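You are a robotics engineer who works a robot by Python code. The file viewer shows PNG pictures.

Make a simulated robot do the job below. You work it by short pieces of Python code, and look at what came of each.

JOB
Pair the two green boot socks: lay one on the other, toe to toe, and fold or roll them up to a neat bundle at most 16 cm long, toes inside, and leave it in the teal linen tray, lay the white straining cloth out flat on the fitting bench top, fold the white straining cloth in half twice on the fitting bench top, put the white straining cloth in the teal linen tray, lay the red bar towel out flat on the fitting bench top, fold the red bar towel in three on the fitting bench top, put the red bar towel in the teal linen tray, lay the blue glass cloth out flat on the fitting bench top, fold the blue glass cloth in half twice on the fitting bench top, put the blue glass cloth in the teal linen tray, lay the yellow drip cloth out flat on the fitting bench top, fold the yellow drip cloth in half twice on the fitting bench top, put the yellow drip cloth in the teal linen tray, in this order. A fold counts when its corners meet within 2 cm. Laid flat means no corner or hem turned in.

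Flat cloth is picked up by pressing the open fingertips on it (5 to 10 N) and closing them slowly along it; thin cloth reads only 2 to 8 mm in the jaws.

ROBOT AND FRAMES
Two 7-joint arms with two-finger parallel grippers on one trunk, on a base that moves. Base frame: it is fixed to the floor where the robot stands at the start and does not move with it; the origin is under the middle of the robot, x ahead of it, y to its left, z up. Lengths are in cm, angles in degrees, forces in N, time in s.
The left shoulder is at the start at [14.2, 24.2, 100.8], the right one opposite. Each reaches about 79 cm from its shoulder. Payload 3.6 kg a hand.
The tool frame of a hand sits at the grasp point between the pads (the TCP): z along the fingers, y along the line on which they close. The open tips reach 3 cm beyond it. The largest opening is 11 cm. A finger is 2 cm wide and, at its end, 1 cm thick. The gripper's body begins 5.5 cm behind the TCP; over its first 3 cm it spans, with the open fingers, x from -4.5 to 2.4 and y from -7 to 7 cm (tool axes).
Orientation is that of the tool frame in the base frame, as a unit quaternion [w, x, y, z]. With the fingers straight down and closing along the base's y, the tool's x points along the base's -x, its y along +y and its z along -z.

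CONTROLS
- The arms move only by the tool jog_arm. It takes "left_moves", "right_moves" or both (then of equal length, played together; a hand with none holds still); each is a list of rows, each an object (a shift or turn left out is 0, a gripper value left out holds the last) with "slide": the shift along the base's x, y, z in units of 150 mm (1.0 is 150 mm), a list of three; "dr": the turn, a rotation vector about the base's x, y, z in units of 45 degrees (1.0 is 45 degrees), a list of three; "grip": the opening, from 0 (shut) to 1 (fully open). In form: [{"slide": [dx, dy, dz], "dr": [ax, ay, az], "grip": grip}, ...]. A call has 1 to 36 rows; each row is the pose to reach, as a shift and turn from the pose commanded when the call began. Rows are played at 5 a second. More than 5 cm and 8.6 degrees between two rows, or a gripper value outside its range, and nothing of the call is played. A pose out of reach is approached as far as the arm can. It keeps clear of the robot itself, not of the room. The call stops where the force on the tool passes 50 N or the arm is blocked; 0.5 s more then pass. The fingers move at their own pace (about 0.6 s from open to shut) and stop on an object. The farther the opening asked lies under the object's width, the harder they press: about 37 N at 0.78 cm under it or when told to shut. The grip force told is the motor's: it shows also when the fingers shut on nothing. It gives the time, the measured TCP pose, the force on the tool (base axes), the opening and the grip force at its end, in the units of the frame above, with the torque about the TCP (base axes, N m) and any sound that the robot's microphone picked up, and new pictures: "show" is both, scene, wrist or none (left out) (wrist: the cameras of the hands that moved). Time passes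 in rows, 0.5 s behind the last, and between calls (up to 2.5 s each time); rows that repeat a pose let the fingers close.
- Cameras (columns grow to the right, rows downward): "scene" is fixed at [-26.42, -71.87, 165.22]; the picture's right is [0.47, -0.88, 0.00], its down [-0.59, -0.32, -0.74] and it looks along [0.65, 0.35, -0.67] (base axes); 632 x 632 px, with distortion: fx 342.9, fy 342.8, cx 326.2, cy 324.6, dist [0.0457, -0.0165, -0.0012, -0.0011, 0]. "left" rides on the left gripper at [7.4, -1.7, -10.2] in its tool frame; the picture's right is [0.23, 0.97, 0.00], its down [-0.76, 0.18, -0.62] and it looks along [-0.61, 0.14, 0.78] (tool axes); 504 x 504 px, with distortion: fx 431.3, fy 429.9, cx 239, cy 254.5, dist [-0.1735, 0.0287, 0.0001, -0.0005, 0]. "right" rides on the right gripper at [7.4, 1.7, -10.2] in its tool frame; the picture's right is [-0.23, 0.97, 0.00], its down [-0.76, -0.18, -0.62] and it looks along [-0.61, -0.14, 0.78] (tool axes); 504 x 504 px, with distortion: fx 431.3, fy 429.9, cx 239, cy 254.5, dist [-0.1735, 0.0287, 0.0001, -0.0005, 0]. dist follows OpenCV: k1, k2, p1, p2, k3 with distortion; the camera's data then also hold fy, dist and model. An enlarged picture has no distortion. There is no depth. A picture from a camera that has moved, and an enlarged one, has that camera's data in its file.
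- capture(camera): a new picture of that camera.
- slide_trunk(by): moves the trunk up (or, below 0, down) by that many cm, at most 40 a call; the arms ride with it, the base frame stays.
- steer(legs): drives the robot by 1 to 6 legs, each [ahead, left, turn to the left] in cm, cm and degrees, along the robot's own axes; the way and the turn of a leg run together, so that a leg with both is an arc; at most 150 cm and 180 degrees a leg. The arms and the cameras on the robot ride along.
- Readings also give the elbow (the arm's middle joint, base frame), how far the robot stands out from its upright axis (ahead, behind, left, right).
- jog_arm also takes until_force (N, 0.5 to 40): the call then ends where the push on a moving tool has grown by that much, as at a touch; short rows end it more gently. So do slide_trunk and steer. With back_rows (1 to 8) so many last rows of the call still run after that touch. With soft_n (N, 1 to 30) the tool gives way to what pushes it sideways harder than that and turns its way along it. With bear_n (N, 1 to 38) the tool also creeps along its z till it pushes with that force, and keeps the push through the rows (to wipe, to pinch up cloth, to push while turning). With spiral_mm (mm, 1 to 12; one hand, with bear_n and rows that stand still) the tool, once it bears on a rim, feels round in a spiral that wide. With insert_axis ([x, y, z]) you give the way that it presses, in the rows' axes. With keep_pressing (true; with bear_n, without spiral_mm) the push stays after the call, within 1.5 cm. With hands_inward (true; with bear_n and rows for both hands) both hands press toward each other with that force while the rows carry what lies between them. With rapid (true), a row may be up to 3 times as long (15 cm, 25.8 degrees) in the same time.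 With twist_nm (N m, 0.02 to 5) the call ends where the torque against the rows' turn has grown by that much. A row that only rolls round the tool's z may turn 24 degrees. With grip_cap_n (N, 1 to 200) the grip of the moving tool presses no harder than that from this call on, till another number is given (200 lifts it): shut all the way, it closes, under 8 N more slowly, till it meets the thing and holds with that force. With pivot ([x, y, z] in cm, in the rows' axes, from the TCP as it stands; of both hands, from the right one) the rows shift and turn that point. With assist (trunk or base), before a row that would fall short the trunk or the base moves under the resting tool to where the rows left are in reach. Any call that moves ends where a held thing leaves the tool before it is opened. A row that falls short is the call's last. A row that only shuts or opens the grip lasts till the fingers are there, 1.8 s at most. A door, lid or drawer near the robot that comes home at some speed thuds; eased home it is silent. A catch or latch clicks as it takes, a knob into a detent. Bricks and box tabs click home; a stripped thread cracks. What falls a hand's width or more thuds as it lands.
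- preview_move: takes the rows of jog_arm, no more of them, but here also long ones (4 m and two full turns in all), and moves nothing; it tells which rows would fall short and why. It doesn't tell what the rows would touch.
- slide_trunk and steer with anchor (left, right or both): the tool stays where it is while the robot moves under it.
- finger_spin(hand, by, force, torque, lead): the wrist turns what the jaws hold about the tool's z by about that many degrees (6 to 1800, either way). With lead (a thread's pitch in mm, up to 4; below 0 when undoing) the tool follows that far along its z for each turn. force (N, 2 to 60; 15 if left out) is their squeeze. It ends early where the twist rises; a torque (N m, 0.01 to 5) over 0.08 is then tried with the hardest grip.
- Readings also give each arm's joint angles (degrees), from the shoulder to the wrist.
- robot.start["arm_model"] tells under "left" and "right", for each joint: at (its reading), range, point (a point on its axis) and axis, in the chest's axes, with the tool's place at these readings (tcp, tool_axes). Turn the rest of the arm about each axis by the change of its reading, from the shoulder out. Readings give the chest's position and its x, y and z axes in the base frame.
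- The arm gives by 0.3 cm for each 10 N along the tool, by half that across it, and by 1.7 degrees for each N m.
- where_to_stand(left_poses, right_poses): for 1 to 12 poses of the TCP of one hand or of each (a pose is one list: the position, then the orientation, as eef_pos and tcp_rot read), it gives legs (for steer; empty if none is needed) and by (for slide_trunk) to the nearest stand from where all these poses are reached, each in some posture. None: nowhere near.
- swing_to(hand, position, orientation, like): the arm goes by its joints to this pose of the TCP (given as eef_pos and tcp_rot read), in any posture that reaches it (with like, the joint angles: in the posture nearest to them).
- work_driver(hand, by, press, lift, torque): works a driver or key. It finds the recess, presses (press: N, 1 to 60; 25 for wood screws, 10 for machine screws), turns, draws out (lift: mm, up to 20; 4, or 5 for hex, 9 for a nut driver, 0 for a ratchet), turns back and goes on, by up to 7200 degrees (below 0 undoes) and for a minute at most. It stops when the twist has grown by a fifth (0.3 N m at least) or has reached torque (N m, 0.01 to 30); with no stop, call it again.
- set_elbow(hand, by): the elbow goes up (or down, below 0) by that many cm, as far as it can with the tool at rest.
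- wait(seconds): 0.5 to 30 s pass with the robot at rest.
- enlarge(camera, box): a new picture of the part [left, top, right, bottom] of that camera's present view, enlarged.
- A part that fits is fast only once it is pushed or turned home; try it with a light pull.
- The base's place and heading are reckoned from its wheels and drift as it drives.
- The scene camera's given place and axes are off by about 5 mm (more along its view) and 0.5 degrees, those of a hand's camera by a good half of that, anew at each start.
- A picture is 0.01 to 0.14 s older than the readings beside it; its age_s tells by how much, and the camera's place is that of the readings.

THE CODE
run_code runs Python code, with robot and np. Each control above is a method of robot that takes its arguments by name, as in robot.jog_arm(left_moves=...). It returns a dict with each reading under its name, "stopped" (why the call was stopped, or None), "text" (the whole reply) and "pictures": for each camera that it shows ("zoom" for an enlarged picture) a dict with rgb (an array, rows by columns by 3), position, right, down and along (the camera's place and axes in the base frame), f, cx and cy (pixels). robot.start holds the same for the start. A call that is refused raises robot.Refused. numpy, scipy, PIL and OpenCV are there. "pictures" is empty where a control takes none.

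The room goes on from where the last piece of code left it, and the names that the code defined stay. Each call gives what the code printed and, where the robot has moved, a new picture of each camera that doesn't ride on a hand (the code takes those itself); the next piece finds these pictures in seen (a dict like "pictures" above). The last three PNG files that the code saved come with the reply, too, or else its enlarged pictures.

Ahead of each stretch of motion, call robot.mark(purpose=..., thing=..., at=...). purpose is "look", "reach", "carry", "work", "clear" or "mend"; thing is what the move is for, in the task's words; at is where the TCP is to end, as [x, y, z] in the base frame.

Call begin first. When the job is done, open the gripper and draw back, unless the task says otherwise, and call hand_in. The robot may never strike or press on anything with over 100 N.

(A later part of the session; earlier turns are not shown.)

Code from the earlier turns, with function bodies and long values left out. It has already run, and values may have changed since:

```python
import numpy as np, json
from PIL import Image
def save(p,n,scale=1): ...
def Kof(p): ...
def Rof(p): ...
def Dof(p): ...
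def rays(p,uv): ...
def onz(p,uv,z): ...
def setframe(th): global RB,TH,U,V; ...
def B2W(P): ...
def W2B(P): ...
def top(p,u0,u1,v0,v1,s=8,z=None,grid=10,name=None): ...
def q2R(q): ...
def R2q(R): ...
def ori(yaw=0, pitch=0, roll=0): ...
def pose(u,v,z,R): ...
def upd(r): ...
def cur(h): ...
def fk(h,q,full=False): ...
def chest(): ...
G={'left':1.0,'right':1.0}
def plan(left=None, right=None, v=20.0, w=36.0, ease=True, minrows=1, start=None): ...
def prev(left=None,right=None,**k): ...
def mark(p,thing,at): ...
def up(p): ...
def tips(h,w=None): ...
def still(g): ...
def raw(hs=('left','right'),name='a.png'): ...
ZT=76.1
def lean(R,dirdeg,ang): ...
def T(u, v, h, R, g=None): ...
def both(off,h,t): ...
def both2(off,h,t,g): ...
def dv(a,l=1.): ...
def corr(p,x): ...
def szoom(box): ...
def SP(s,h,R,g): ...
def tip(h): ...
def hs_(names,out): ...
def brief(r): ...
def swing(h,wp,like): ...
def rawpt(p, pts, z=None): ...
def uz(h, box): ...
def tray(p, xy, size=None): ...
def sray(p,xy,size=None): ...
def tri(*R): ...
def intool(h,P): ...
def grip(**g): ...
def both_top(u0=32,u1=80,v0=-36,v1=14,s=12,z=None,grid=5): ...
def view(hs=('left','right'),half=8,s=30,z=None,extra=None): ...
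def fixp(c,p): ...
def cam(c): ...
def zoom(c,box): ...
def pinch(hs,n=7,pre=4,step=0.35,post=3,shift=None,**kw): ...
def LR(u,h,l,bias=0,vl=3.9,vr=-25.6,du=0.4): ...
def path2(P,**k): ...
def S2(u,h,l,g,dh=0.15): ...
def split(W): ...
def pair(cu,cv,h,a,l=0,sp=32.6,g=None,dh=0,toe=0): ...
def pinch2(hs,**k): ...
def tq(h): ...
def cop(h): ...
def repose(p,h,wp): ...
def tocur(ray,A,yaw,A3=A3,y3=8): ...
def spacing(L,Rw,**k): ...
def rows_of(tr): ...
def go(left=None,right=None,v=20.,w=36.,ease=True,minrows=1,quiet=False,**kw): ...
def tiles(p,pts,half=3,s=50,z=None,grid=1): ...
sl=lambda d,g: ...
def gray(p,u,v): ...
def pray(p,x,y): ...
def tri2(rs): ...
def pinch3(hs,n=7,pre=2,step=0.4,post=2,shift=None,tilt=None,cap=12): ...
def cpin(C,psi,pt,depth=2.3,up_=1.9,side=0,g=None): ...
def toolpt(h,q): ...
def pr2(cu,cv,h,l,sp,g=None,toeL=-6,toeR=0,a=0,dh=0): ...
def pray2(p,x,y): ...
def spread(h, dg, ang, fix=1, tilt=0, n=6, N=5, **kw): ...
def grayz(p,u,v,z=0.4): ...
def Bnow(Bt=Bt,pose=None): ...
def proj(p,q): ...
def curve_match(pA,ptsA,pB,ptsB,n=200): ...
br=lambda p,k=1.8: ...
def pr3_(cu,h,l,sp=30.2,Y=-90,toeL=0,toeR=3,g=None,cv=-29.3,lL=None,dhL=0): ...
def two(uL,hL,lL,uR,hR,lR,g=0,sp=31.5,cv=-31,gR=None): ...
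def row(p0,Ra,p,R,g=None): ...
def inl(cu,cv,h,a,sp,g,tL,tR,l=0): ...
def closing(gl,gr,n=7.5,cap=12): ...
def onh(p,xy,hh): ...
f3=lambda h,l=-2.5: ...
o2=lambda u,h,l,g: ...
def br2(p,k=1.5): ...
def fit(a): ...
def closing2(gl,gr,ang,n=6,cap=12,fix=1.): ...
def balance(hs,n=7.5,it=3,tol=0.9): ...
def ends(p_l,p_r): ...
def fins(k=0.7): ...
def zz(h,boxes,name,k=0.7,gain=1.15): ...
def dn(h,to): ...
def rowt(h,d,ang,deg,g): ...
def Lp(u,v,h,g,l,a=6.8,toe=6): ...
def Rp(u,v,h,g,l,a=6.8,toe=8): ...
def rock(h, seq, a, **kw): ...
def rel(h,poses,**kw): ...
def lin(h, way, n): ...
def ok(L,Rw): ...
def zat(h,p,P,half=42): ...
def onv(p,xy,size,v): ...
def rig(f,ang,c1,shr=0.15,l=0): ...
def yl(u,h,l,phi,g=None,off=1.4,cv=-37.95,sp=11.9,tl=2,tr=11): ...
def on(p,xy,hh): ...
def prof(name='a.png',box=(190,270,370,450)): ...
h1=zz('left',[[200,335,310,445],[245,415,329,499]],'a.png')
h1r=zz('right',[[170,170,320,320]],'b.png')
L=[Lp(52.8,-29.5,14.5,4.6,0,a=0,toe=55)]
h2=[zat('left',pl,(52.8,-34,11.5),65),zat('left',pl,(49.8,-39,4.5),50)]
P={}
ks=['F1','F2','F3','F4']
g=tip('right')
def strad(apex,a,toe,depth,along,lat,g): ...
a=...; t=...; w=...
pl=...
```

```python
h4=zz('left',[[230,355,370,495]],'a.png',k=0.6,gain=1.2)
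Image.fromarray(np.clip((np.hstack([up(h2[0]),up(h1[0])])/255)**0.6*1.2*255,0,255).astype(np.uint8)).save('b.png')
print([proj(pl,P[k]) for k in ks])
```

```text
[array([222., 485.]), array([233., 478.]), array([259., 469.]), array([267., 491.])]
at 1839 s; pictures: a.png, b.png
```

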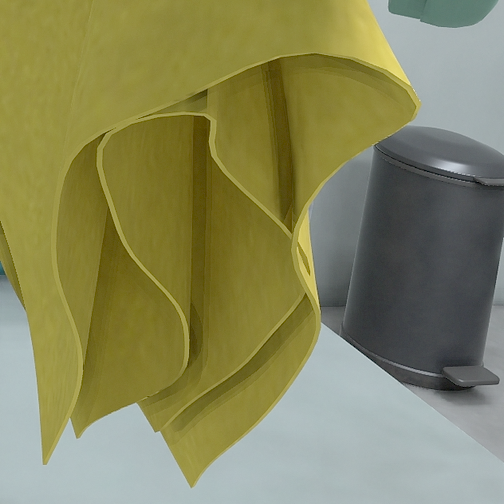

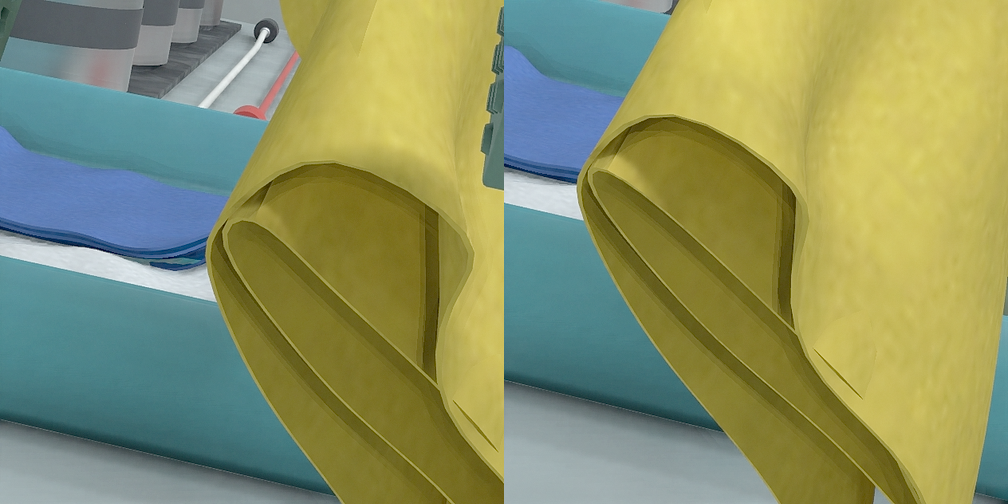

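```python
for nm,a,b in[('F1',(282,371),(46,463)),('F2',(359,365),(79,437)),('F3',(465,342),(162,432)),('F4',(450,446),(193,486))]:
    x,e=tri(tray(h2[1],a),tray(h4[0],b));P[nm]=x;print(nm,x.round(2),e)
def dens(pts,n=12):
    pts=np.array(pts,float);return np.vstack([np.linspace(pts[i],pts[i+1],n,endpoint=False) for i in range(len(pts)-1)])
out2=dens([(330,500),(260,390),(215,290),(208,255),(222,215),(250,182),(290,166),(335,162),(385,175),(430,200),(460,232),(472,255),(468,275),(447,310),(438,345),(441,385),(460,425),(500,465)])
inn2=dens([(440,500),(340,400),(270,315),(228,255),(226,232),(240,221),(265,228),(320,270),(380,335),(437,390)])
def match(pts4,c2):
    R2=[tray(h2[0],q) for q in c2]
    for q in pts4:
        r4=tray(h4[0],q);res=[tri(r4,r2) for r2 in R2];e=np.array([x[1][0] for x in res])
        idx=[i for i in range(1,len(e)-1) if e[i]<=e[i-1] and e[i]<e[i+1] and e[i]<0.12]
        print(q,[(res[i][0].round(1).tolist(),e[i]) for i in idx])
match([(56,250),(66,175),(100,137),(200,92),(275,60),(330,55),(385,72),(419,105),(375,145),(315,195),(296,235)],out2);print()
match([(125,245),(103,190),(105,145),(160,117),(210,118),(215,158),(255,205),(290,238)],inn2)
```

```text
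F1 [ 49.29 -40.46   4.01] [0.05, 0.05]
F2 [ 48.18 -41.41   3.9 ] [0.05, 0.05]
F3 [ 47.01 -40.63   4.61] [0.2, 0.2]
F4 [ 47.21 -39.11   4.23] [0.05, 0.05]
(56, 250) [([52.6, -35.5, 9.5], np.float64(0.01))]
(66, 175) [([53.2, -34.4, 10.8], np.float64(0.0)), ([49.8, -40.7, 8.7], np.float64(0.01))]
(100, 137) [([53.3, -33.7, 11.5], np.float64(0.01)), ([50.0, -39.6, 9.8], np.float64(0.0))]
(200, 92) [([52.9, -32.3, 12.5], np.float64(0.01)), ([49.9, -36.9, 11.3], np.float64(0.0))]
(275, 60) [([52.3, -31.9, 13.0], np.float64(0.0)), ([52.2, -32.1, 12.9], np.float64(0.02)), ([52.1, -32.2, 12.9], np.float64(0.04)), ([50.7, -34.1, 12.5], np.float64(0.01))]
(330, 55) [([51.3, -32.2, 13.0], np.float64(0.01)), ([51.2, -32.4, 12.9], np.float64(0.02)), ([51.1, -32.5, 12.9], np.float64(0.04)), ([51.0, -32.7, 12.9], np.float64(0.05)), ([50.9, -32.9, 12.8], np.float64(0.07))]
(385, 72) [([52.1, -30.4, 13.3], np.float64(0.0)), ([52.0, -30.5, 13.3], np.float64(0.01)), ([51.1, -31.5, 13.0], np.float64(0.0)), ([51.1, -31.6, 13.0], np.float64(0.01)), ([51.0, -31.7, 13.0], np.float64(0.02)), ([50.9, -31.8, 12.9], np.float64(0.03))]
(419, 105) [([52.5, -29.3, 13.3], np.float64(0.0)), ([52.3, -29.6, 13.3], np.float64(0.08)), ([52.2, -29.7, 13.3], np.float64(0.1)), ([50.5, -31.6, 12.7], np.float64(0.0)), ([50.5, -31.6, 12.7], np.float64(0.02)), ([50.4, -31.7, 12.6], np.float64(0.07))]
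(375, 145) [([52.9, -29.4, 12.8], np.float64(0.0)), ([50.3, -32.4, 12.0], np.float64(0.01))]
(315, 195) [([53.0, -30.0, 12.2], np.float64(0.0)), ([50.4, -33.2, 11.1], np.float64(0.0))]
(296, 235) [([52.8, -30.4, 11.7], np.float64(0.0)), ([50.3, -33.6, 10.5], np.float64(0.0))]

(125, 245) [([51.6, -35.5, 9.6], np.float64(0.0))]
(103, 190) [([52.5, -34.8, 10.5], np.float64(0.01)), ([50.5, -38.3, 9.3], np.float64(0.0))]
(105, 145) [([53.1, -33.9, 11.4], np.float64(0.0)), ([51.6, -36.4, 10.6], np.float64(0.0))]
(160, 117) [([52.9, -33.0, 12.0], np.float64(0.0)), ([52.6, -33.6, 11.8], np.float64(0.0))]
(210, 118) [([52.6, -32.5, 12.1], np.float64(0.03))]
(215, 158) [([52.9, -31.8, 11.9], np.float64(0.0)), ([53.0, -31.7, 12.0], np.float64(0.04)), ([53.0, -31.7, 12.0], np.float64(0.1)), ([51.7, -33.6, 11.4], np.float64(0.01))]
(255, 205) [([52.5, -31.5, 11.6], np.float64(0.01)), ([51.0, -33.7, 10.8], np.float64(0.01))]
(290, 238) [([52.1, -31.4, 11.3], np.float64(0.01))]
at 1839 s; pictures: none, as the robot has not moved
```

```python
L=[Lp(52.55,-31.7,14.7,5.3,0,a=-22,toe=53),Lp(51.45,-34.75,12.2,5.0,0,a=-20,toe=52)]
t=ok(L,None);print(t[:200])
if 'every' in t:
    mark('reach','yellow drip cloth',L[-1][0])
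    r=go(L,None,v=5,w=20)
    pl=cam('left');Image.fromarray(up(pl)).save('c.png')
    h5=zz('left',[[180,230,380,430]],'a.png',k=0.6,gain=1.2)
```

```text
every row is in reach
l tip=[ 51.41 -34.94  12.42] F=[ 0.5 -0.5 -0.6] w=5.02 gf=0 q=[74, 39, -83, 107, 127, -61, -44] elb=[ 40.   6. 106.]
r tip=[ 49.71 -41.05  22.63] F=[ 0.   0.  -0.8] w=0.46 gf=4 q=[131, -11, -120, 97, 162, -120, 42] elb=[ 44. -51. 131.]
t=1840.9 stopped=None chest=[ 18.5 -35.5 117. ] []
at 1841 s; pictures: scene, c.png, a.png
```

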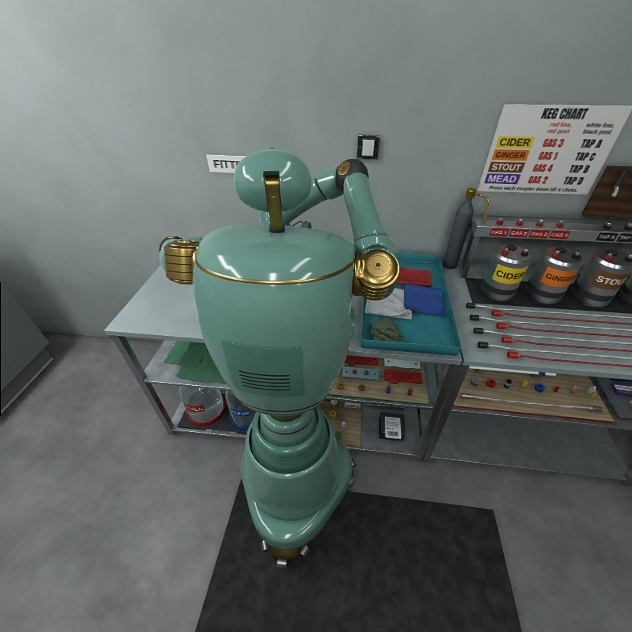

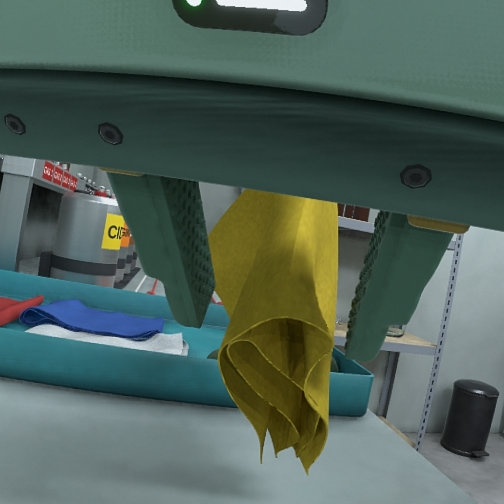

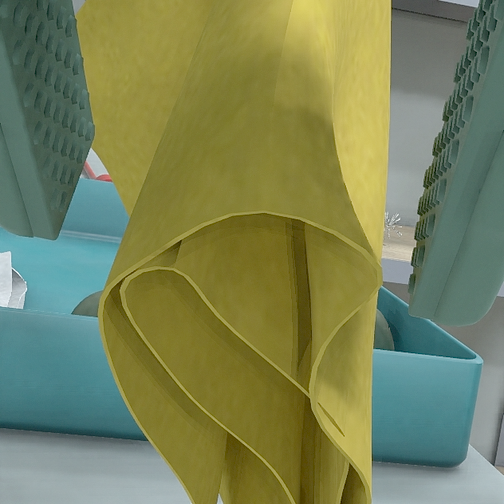

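```python
L=[Lp(51.4,-34.75,12.15,3.3,0,a=-18,toe=52),Lp(51.3,-34.8,12.05,1.9,0,a=-5,toe=52)]
r=upd(robot.jog_arm(left_moves=rel('left',lin('left',L,[3,4]))));G['left']=1.9/11;brief(r)
pl=cam('left');Image.fromarray(up(pl)).save('c.png')
h5=zz('left',[[180,230,380,430]],'a.png',k=0.6,gain=1.2)
```

```text
l tip=[ 51.22 -34.79  11.88] F=[ 0.5 -0.2  1.5] w=1.82 gf=0 q=[73, 45, -86, 117, 107, -46, -27] elb=[ 38.   8. 106.]
r tip=[ 49.69 -41.05  22.63] F=[ 0.  -0.2 -0.3] w=0.46 gf=3 q=[131, -11, -120, 97, 162, -120, 42] elb=[ 44. -51. 131.]
t=1842.6 stopped=None chest=[ 18.5 -35.5 117. ] []
at 1843 s; pictures: scene, c.png, a.png
```

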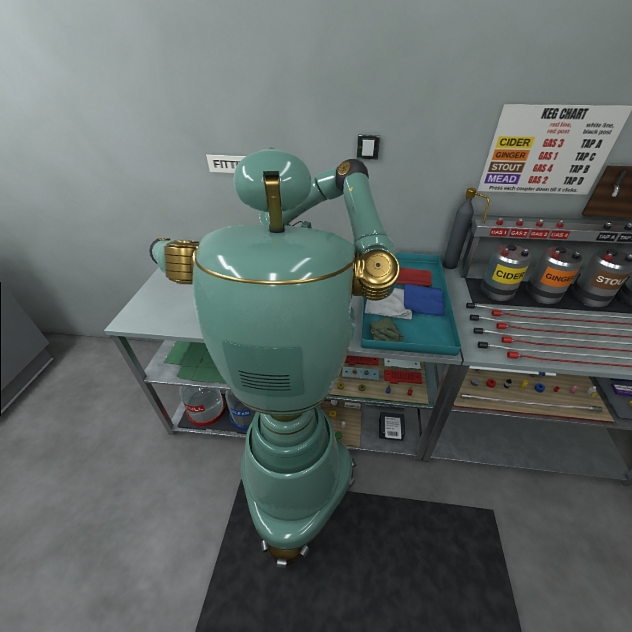

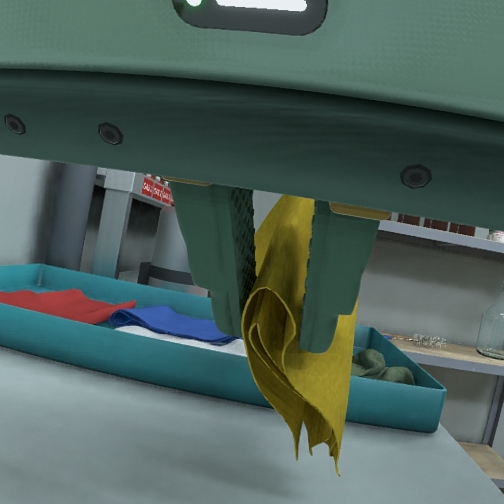

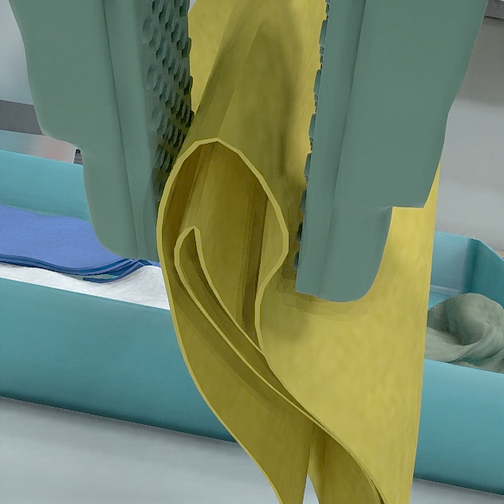

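```python
L=[Lp(51.2,-34.95,11.9,1.3,0,a=-3,toe=52),Lp(51.1,-35.0,11.85,0.8,0,a=0,toe=52)]
rows=rel('left',lin('left',L,[1,1]));rows+=[dict(rows[-1],grip=0.32/11)]*2
r=upd(robot.jog_arm(left_moves=rows));G['left']=0.32/11;brief(r)
pl=cam('left');Image.fromarray(up(pl)).save('b.png')
h5=zz('left',[[180,230,380,430]],'a.png',k=0.6,gain=1.2)
```

```text
l tip=[ 51.06 -35.02  11.97] F=[-0.1 -0.2 -0.3] w=0.33 gf=10 q=[73, 46, -87, 120, 95, -41, -16] elb=[ 38.   9. 106.]
r tip=[ 49.7  -41.04  22.63] F=[ 0.4 -0.1  0.1] w=0.46 gf=3 q=[131, -11, -120, 97, 162, -120, 42] elb=[ 44. -51. 131.]
t=1844.3 stopped=None chest=[ 18.5 -35.5 117. ] ['left_mean force: [0.08, -0.12, -0.41]', 'right_mean force: [0.18, 0.05, 0.17]']
at 1845 s; pictures: scene, b.png, a.png
```

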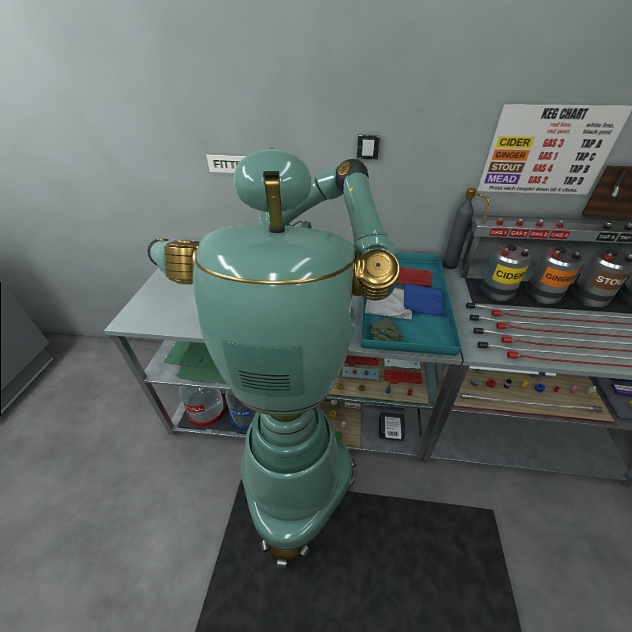

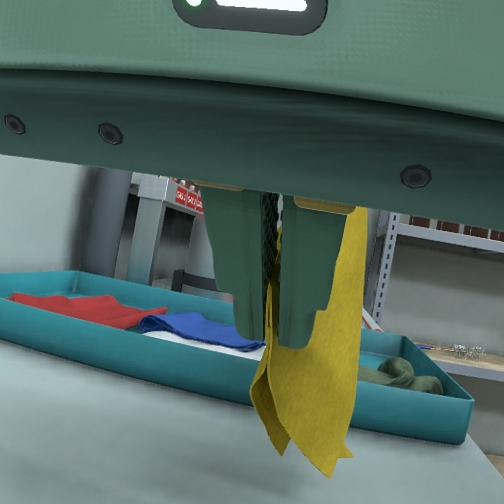

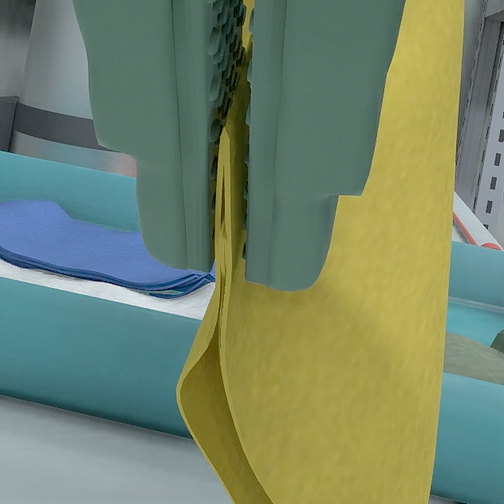

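```python
tL,tR=tip('left'),tip('right');RL,RR=cur('left')[1],cur('right')[1]
c0=(tL+tR)/2;D=np.linalg.norm(tL-tR);d0=(tL-tR)/D
el0=np.degrees(np.arcsin(-d0[2]));az0=np.degrees(np.arctan2(d0[0],d0[1]));print(D,el0,az0)
OFF=1.6;SP=float(np.sqrt((D-0.2)**2-OFF**2));el1=np.degrees(np.arctan2(OFF,SP));print(SP,el1)
def stage(f,c1=(47,-38.2,20.3),l=-14):
    el=np.radians(el0+(el1-el0)*f);az=np.radians(az0*(1-f)**2);dd=D-0.2*f
    d=np.array([np.sin(az)*np.cos(el),np.cos(az)*np.cos(el),-np.sin(el)]);c=c0+(np.array(c1)-c0)*f
    a=c+d*dd/2;b=c-d*dd/2
    return Lp(*a,None,l*f,a=0,toe=52+(2-52)*f),Rp(*b,None,l*f,a=0,toe=-42+(10+42)*f)
L,Rw=split([stage(f) for f in np.linspace(0,1,7)[1:]])
t=ok(L,Rw);print(t[:300])
if 'every' in t:
    mark('carry','yellow drip cloth',(L[-1][0]+Rw[-1][0])/2)
    r=go(L,Rw,v=10,w=22)
    pl=cam('left');pr=cam('right')
    Image.fromarray(np.hstack([up(pl),up(pr)])).save('c.png')
    zl=zz('left',[[195,355,305,465]],'a.png');zr=zz('right',[[245,340,375,470]],'b.png')
```

```text
12.311785029393949 59.92521730817857 12.715063201332084
12.005637700607636 7.591118615160395
every row is in reach
l tip=[ 47.09 -32.17  19.46] F=[-0.1 -0.7  0. ] w=0.33 gf=12 q=[115, 19, -104, 113, 139, -90, 24] elb=[ 46.  -3. 124.]
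r tip=[ 47.01 -44.19  20.83] F=[-0.2  1.1 -0.4] w=0.46 gf=3 q=[110, 38, -97, 123, 137, -91, 21] elb=[ 43. -77. 121.]
t=1848.7 stopped=None chest=[ 18.5 -35.5 117. ] []
at 1849 s; pictures: scene, c.png, a.png, b.png
```

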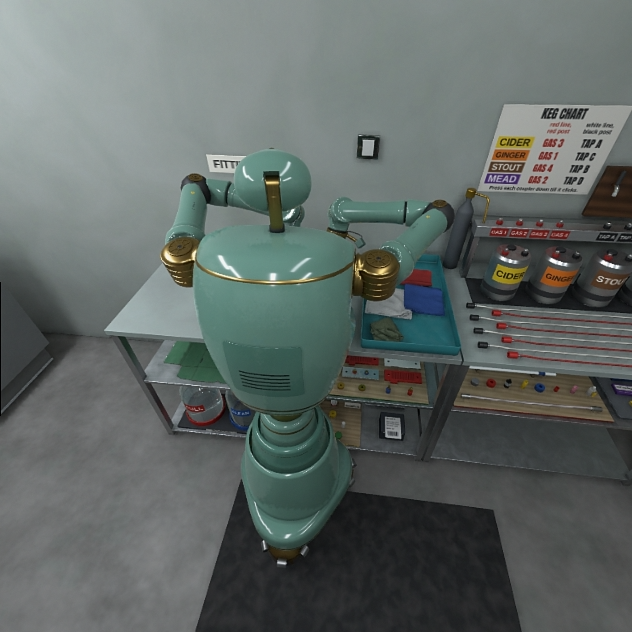

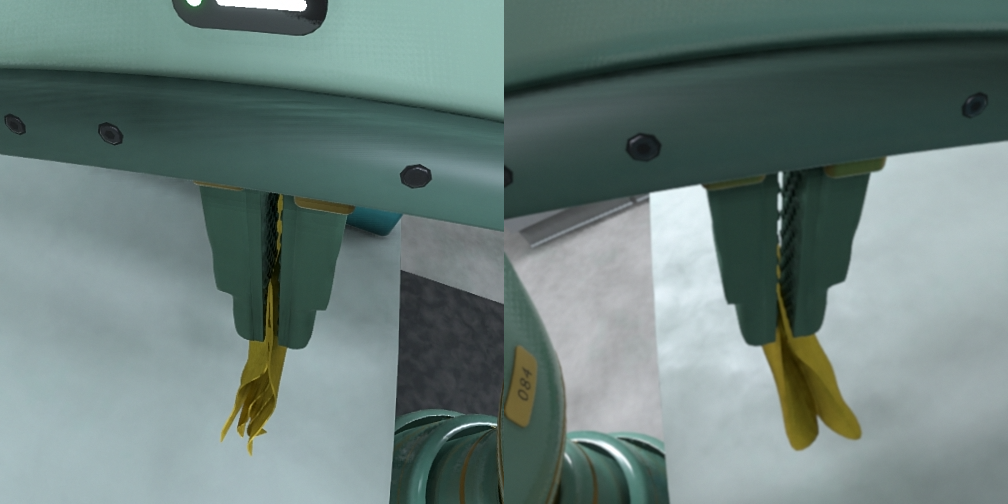

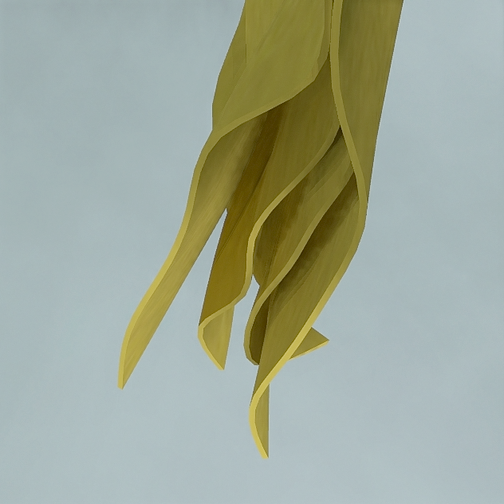

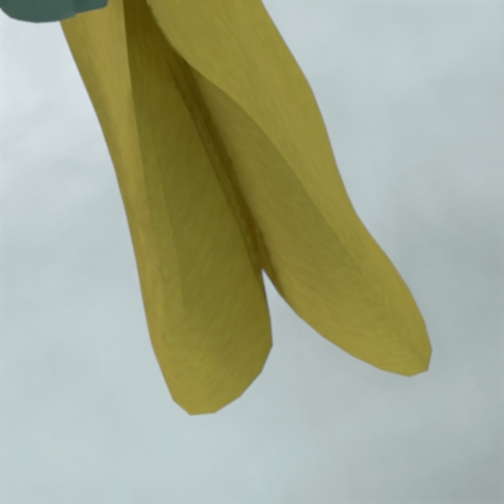

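```python
mark('carry','yellow drip cloth',[47.4,-77.2,ZT+23])
r=upd(robot.steer(legs=[[0,-39,0]]));brief(r)
ps=both_top(30,62,-96,-64,s=17,grid=2,z=ZT+0.3)
```

```text
l tip=[ 47.66 -69.47  19.42] F=[0.3 1.1 0.5] w=0.33 gf=11 q=[115, 20, -104, 113, 139, -90, 24] elb=[ 46. -41. 124.]
r tip=[ 47.78 -81.67  20.88] F=[ 0.3  0.3 -0.6] w=0.46 gf=4 q=[110, 38, -97, 123, 138, -92, 21] elb=[  45. -114.  121.]
t=1852.3 stopped=None chest=[ 19.2 -73.4 117. ] []
at 1852 s; pictures: scene, t2.png, a.png, b.png
```

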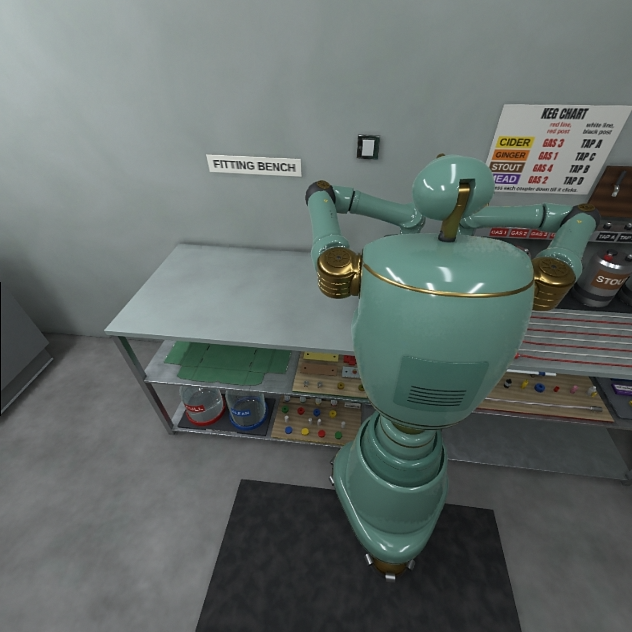

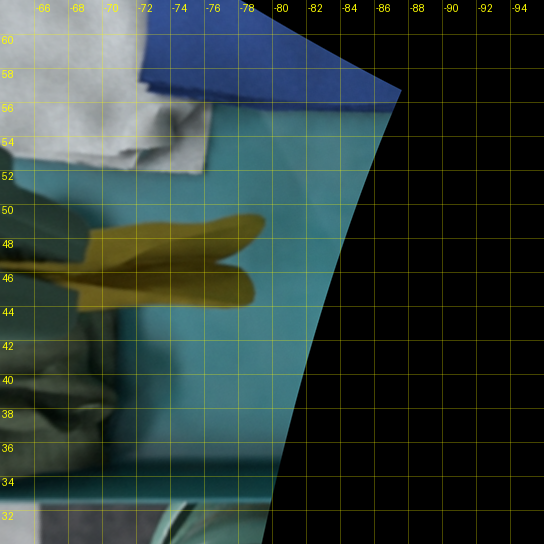

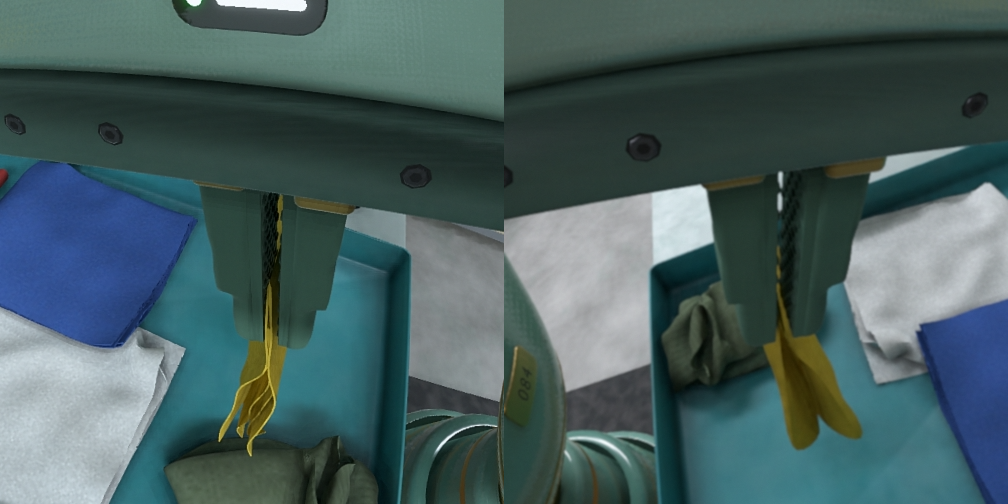

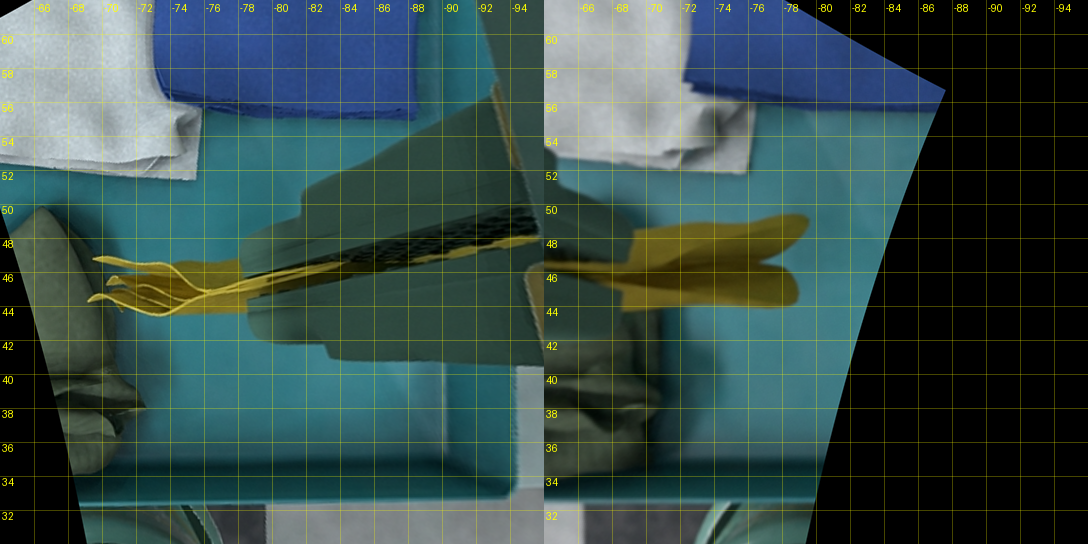

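```python
def yt(u,h,l,phi,g=None,off=2.0,cv=-81.2,tl=2,tr=10,D_=12.1):
    return yl(u,h,l,phi,g=g,off=off,cv=cv,sp=float(np.sqrt(D_**2-off**2)),tl=tl,tr=tr)
W=[yt(43,19,-20,0,cv=-80,off=1.8),yt(39.6,16.5,-24,0),yt(38.7,13.8,-25,0)]
L,Rw=split(W);t=ok(L,Rw);print(t[:300])
W2=[yt(39.6,12.2,-25,5),yt(42.5,11.5,-25,20),yt(45.5,10.3,-25,35),yt(48.3,8.3,-25,50),yt(51,5.3,-25,68),yt(52.8,1.9,-25,88)];print(ok(*split(W+W2))[:300])
if 'every' in t:
    mark('carry','yellow drip cloth',(L[-1][0]+Rw[-1][0])/2)
    r=go(L,Rw,v=9,w=22)
    ps=both_top(30,58,-94,-66,s=19,grid=2,z=ZT+0.3)
```

```text
every row is in reach
every row is in reach
l tip=[ 38.59 -74.89  12.8 ] F=[ 0.1 -0.5  0.3] w=0.33 gf=11 q=[103, 8, -106, 113, 134, -80, 28] elb=[ 48. -47. 118.]
r tip=[ 38.47 -87.3   14.78] F=[ 0.2 -0.4  0.6] w=0.44 gf=3 q=[99, 51, -102, 137, 130, -87, 20] elb=[  40. -119.  116.]
t=1854.5 stopped=None chest=[ 19.2 -73.4 117. ] []
at 1855 s; pictures: scene, t2.png, a.png, b.png
```

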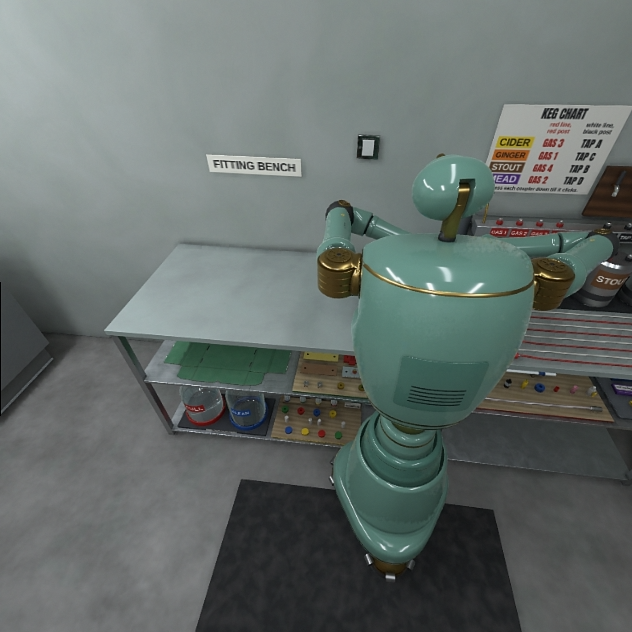

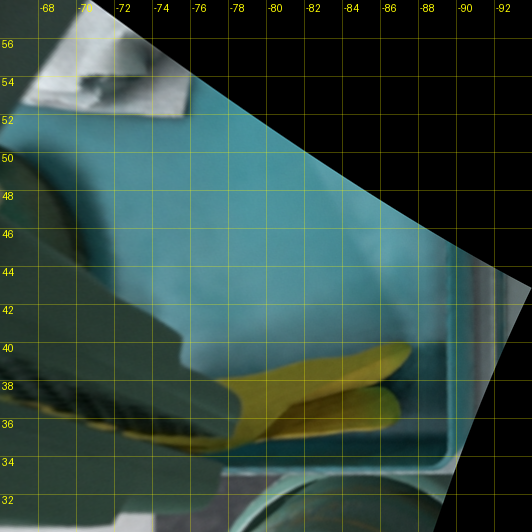

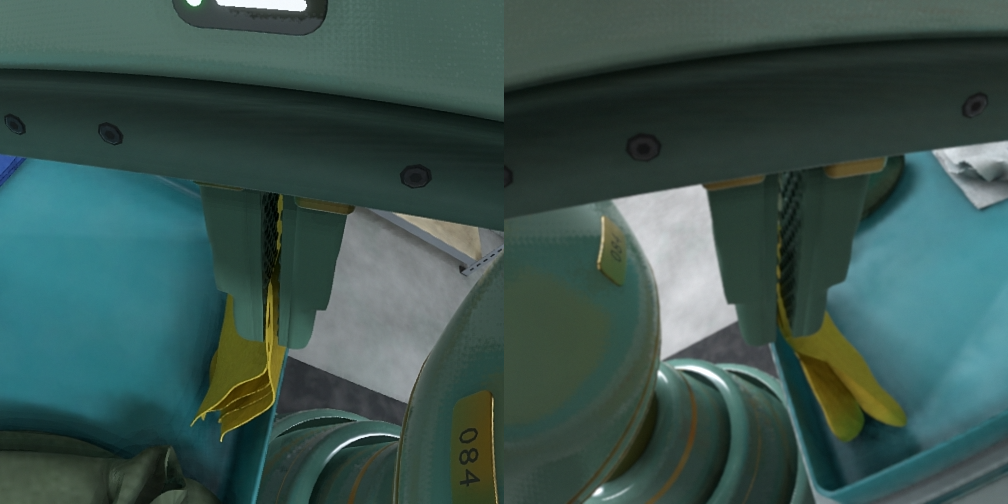

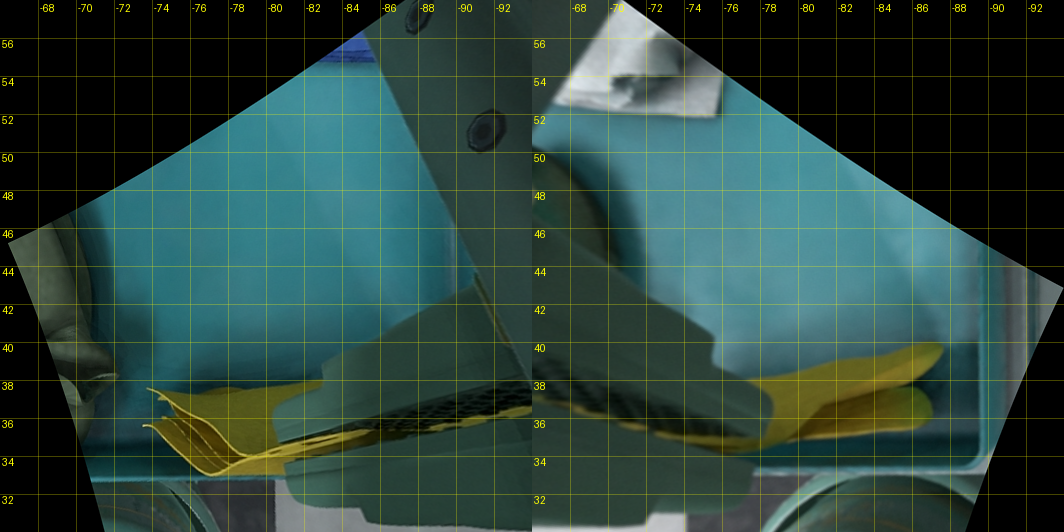

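```python
W=[yt(38.9,12.5,-25,0),yt(40.4,12.0,-25,8),yt(43,11.5,-25,18)]
L,Rw=split(W);t=ok(L,Rw);print(t[:300])
if 'every' in t:
    r=go(L,Rw,v=5,w=22)
    pl=cam('left');pr=cam('right')
    Image.fromarray(np.hstack([up(pl),up(pr)])).save('c.png')
    zl=zz('left',[[180,335,320,475]],'a.png',k=0.6);zr=zz('right',[[240,330,390,480]],'b.png',k=0.6)
```

```text
every row is in reach
l tip=[ 42.84 -75.37  10.78] F=[ 0.3 -0.  -0.5] w=0.33 gf=11 q=[100, 8, -107, 104, 135, -84, 22] elb=[ 48. -47. 116.]
r tip=[ 43.54 -87.26  12.41] F=[ 0.1 -0.8  0.7] w=0.44 gf=4 q=[96, 49, -102, 126, 132, -89, 12] elb=[  41. -118.  114.]
t=1858.2 stopped=None chest=[ 19.2 -73.4 117. ] []
at 1858 s; pictures: scene, c.png, a.png, b.png
```

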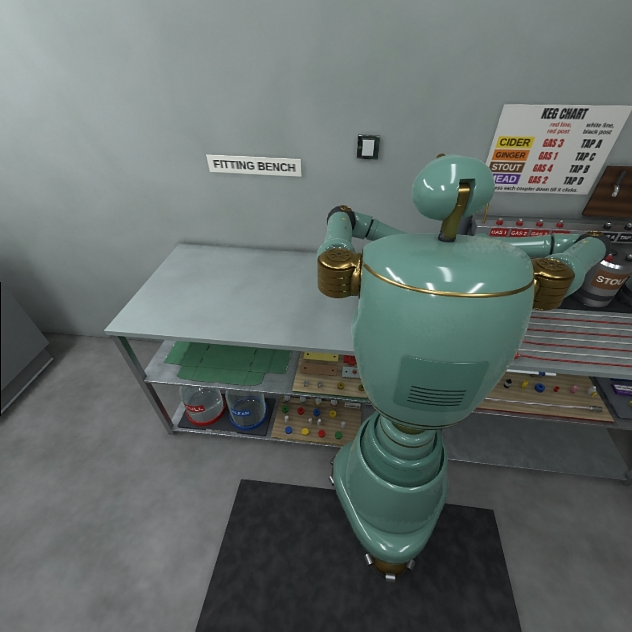

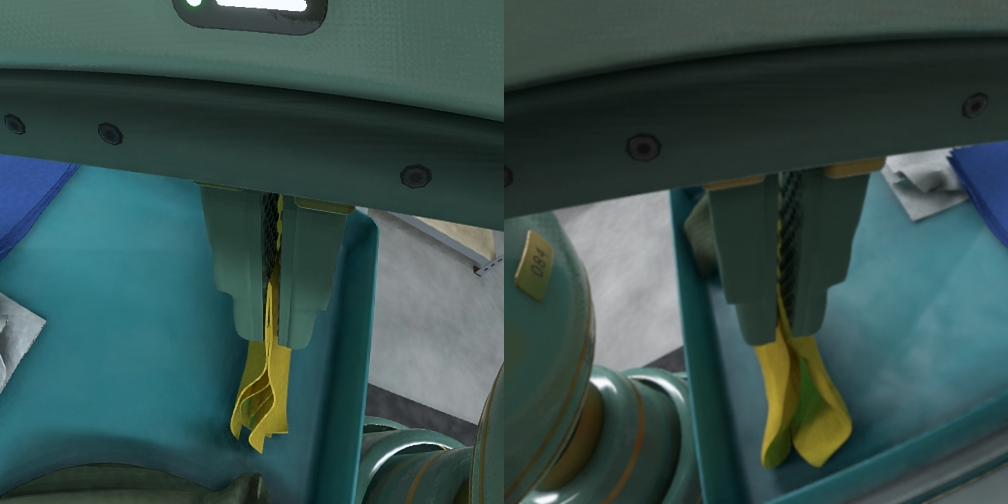

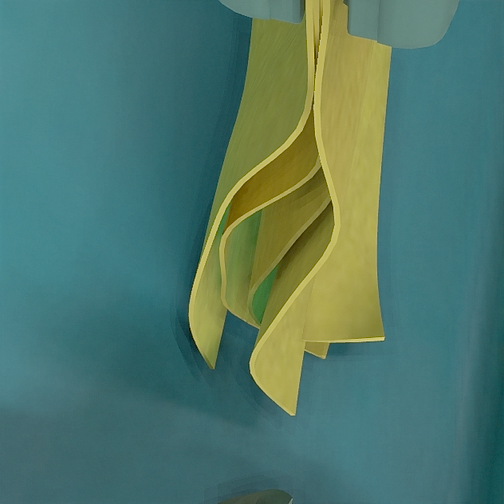

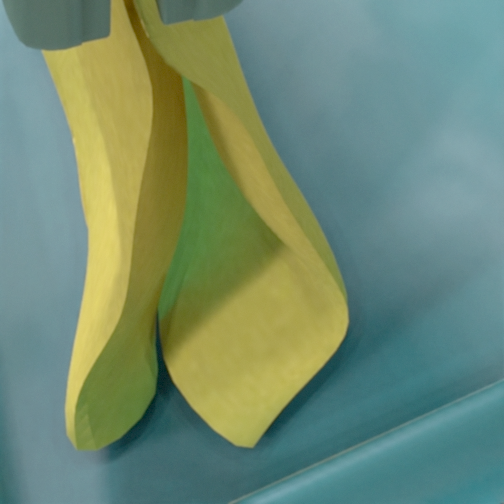

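```python
for nm,xy in[('F1',(213,368)),('F2',(325,358)),('F3',(384,340)),('F4',(294,414))]:print(nm,on(zl[0],xy,0.4),np.linalg.norm(on(zl[0],xy,0.4)-tip('left')).round(2))
for nm,xy in[('near',(85,448)),('far',(250,446))]:print(nm,on(zr[0],xy,0.4),np.linalg.norm(on(zr[0],xy,0.4)-tip('right')).round(2))
```

```text
F1 [ 39.56 -73.78   0.4 ] 11.0
F2 [ 37.74 -74.56   0.4 ] 11.59
F3 [ 36.77 -75.18   0.4 ] 12.03
F4 [ 38.06 -73.58   0.4 ] 11.57
near [ 36.7  -87.51   0.4 ] 13.82
far [ 39.74 -88.64   0.4 ] 12.67
at 1858 s; pictures: none, as the robot has not moved
```

```python
W=[yt(45.7,10.3,-25,35),yt(48.4,8.3,-25,50),yt(50.9,5.3,-25,68),yt(52.6,2.0,-25,88)]
L,Rw=split(W);t=ok(L,Rw);print(t[:300])
if 'every' in t:
    r=go(L,Rw,v=7,w=22)
    ps=both_top(34,62,-94,-66,s=19,grid=2,z=ZT+0.6)
```

```text
every row is in reach
l tip=[ 51.32 -75.36   1.71] F=[-1.2  0.5  1.5] w=0.33 gf=12 q=[88, 3, -108, 75, 133, -90, 4] elb=[ 47. -50. 109.]
r tip=[ 53.4  -87.17   2.15] F=[ 0.7 -0.5  0.2] w=0.44 gf=4 q=[84, 37, -100, 94, 128, -90, -7] elb=[  44. -113.  109.]
t=1861.1 stopped=None chest=[ 19.2 -73.4 117. ] []
at 1861 s; pictures: scene, t2.png, a.png, b.png
```

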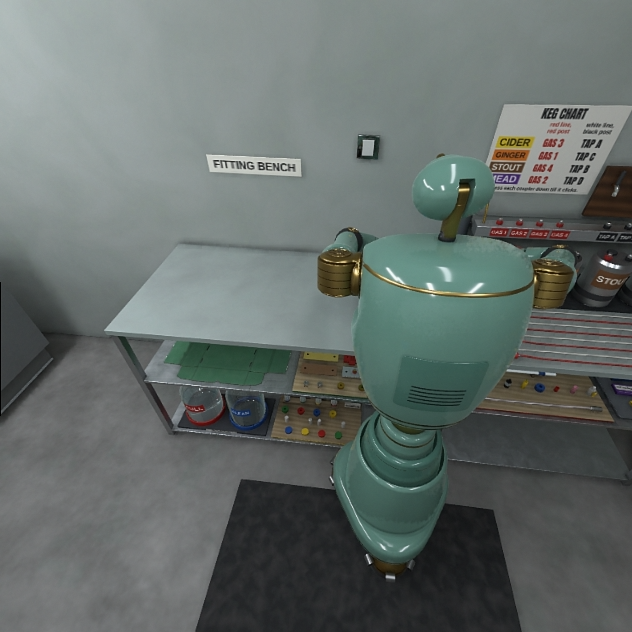

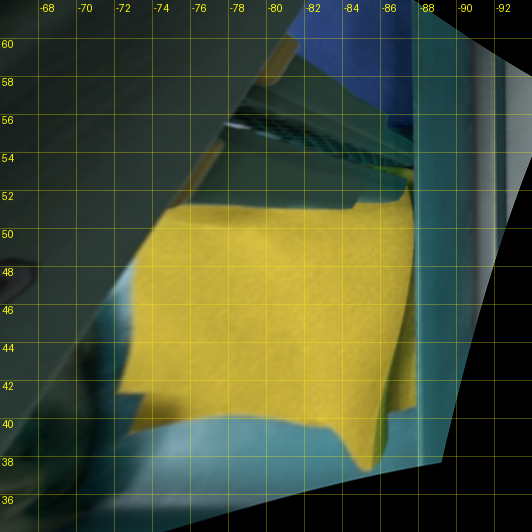

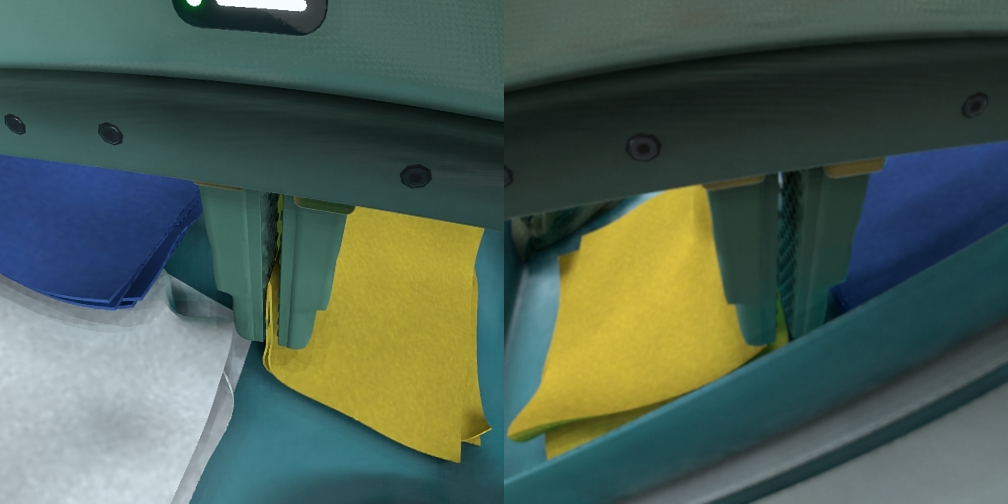

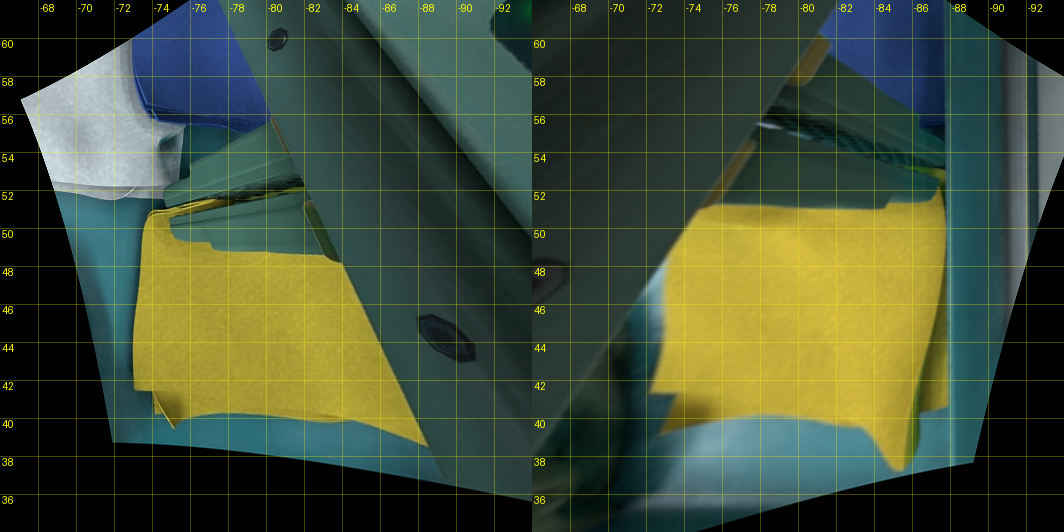

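```python
W=[yt(54.0,2.7,-14,88,g=3.4),yt(55.9,3.3,-5,88,g=4.4),yt(56.2,6.5,0,88,g=5,tl=4,tr=9,off=1.2),yt(48,10,2,88,g=6,off=0.2,tl=6,tr=8,D_=12.5,cv=-80.6)]
L,Rw=split(W);t=ok(L,Rw);print(t[:300])
if 'every' in t:
    mark('clear','yellow drip cloth',(L[-1][0]+Rw[-1][0])/2)
    r=go(L[:2],Rw[:2],v=4,w=15,minrows=6,quiet=True)
    r=go(L[2:],Rw[2:],v=12,w=25)
    ps=both_top(34,62,-94,-66,s=19,grid=2,z=ZT+0.6)
```

```text
every row is in reach
l tip=[ 48.05 -74.44   9.72] F=[-0.7  0.7  0.6] w=5.95 gf=0 q=[106, 10, -112, 117, 102, -75, 38] elb=[ 48. -46. 119.]
r tip=[ 48.11 -86.69   9.88] F=[-0.2  0.7  0.2] w=6.00 gf=0 q=[94, 48, -103, 136, 96, -87, 27] elb=[  41. -119.  114.]
t=1865.6 stopped=None chest=[ 19.2 -73.4 117. ] []
at 1866 s; pictures: scene, t2.png, a.png, b.png
```

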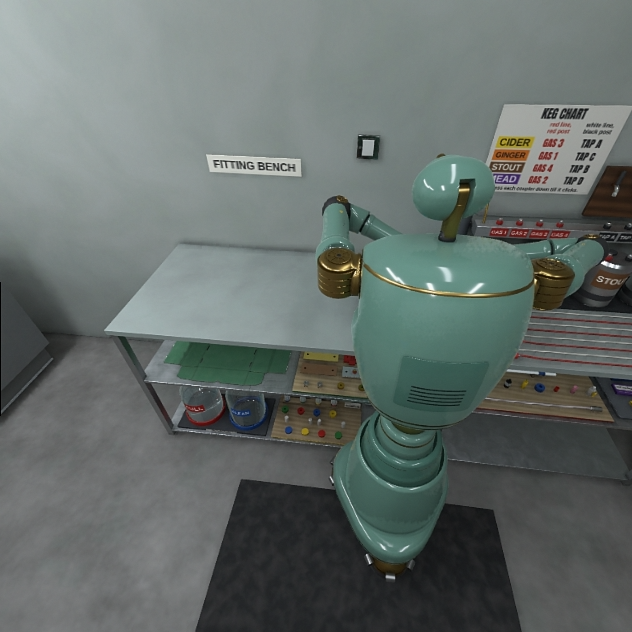

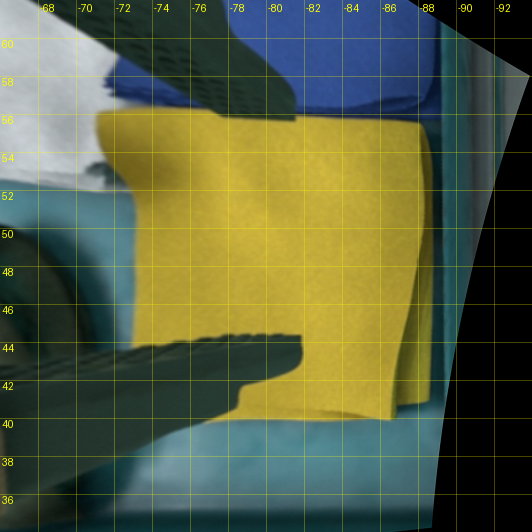

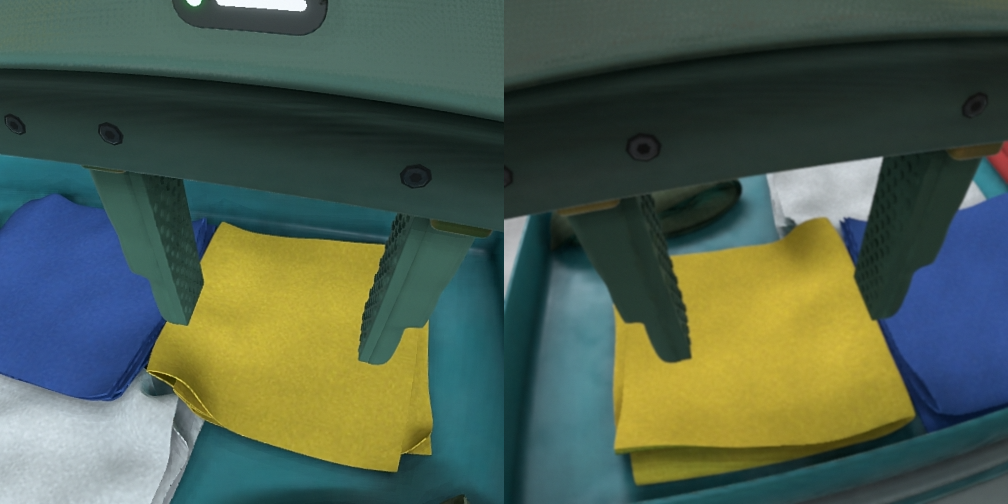

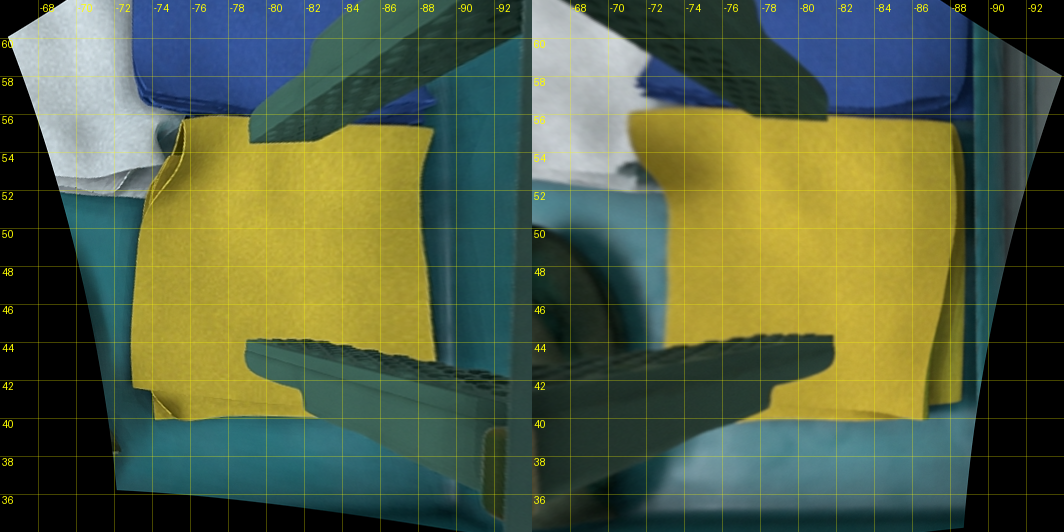

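```python
za=zz('left',[[370,405,454,489],[135,345,235,445]],'a.png',k=0.6)
zb=zz('right',[[85,415,169,499],[345,375,429,459]],'b.png',k=0.6)
zc=zz('right',[[285,185,369,269]],'c.png',k=0.6)
```

```text
at 1866 s; pictures: a.png, b.png, c.png
```

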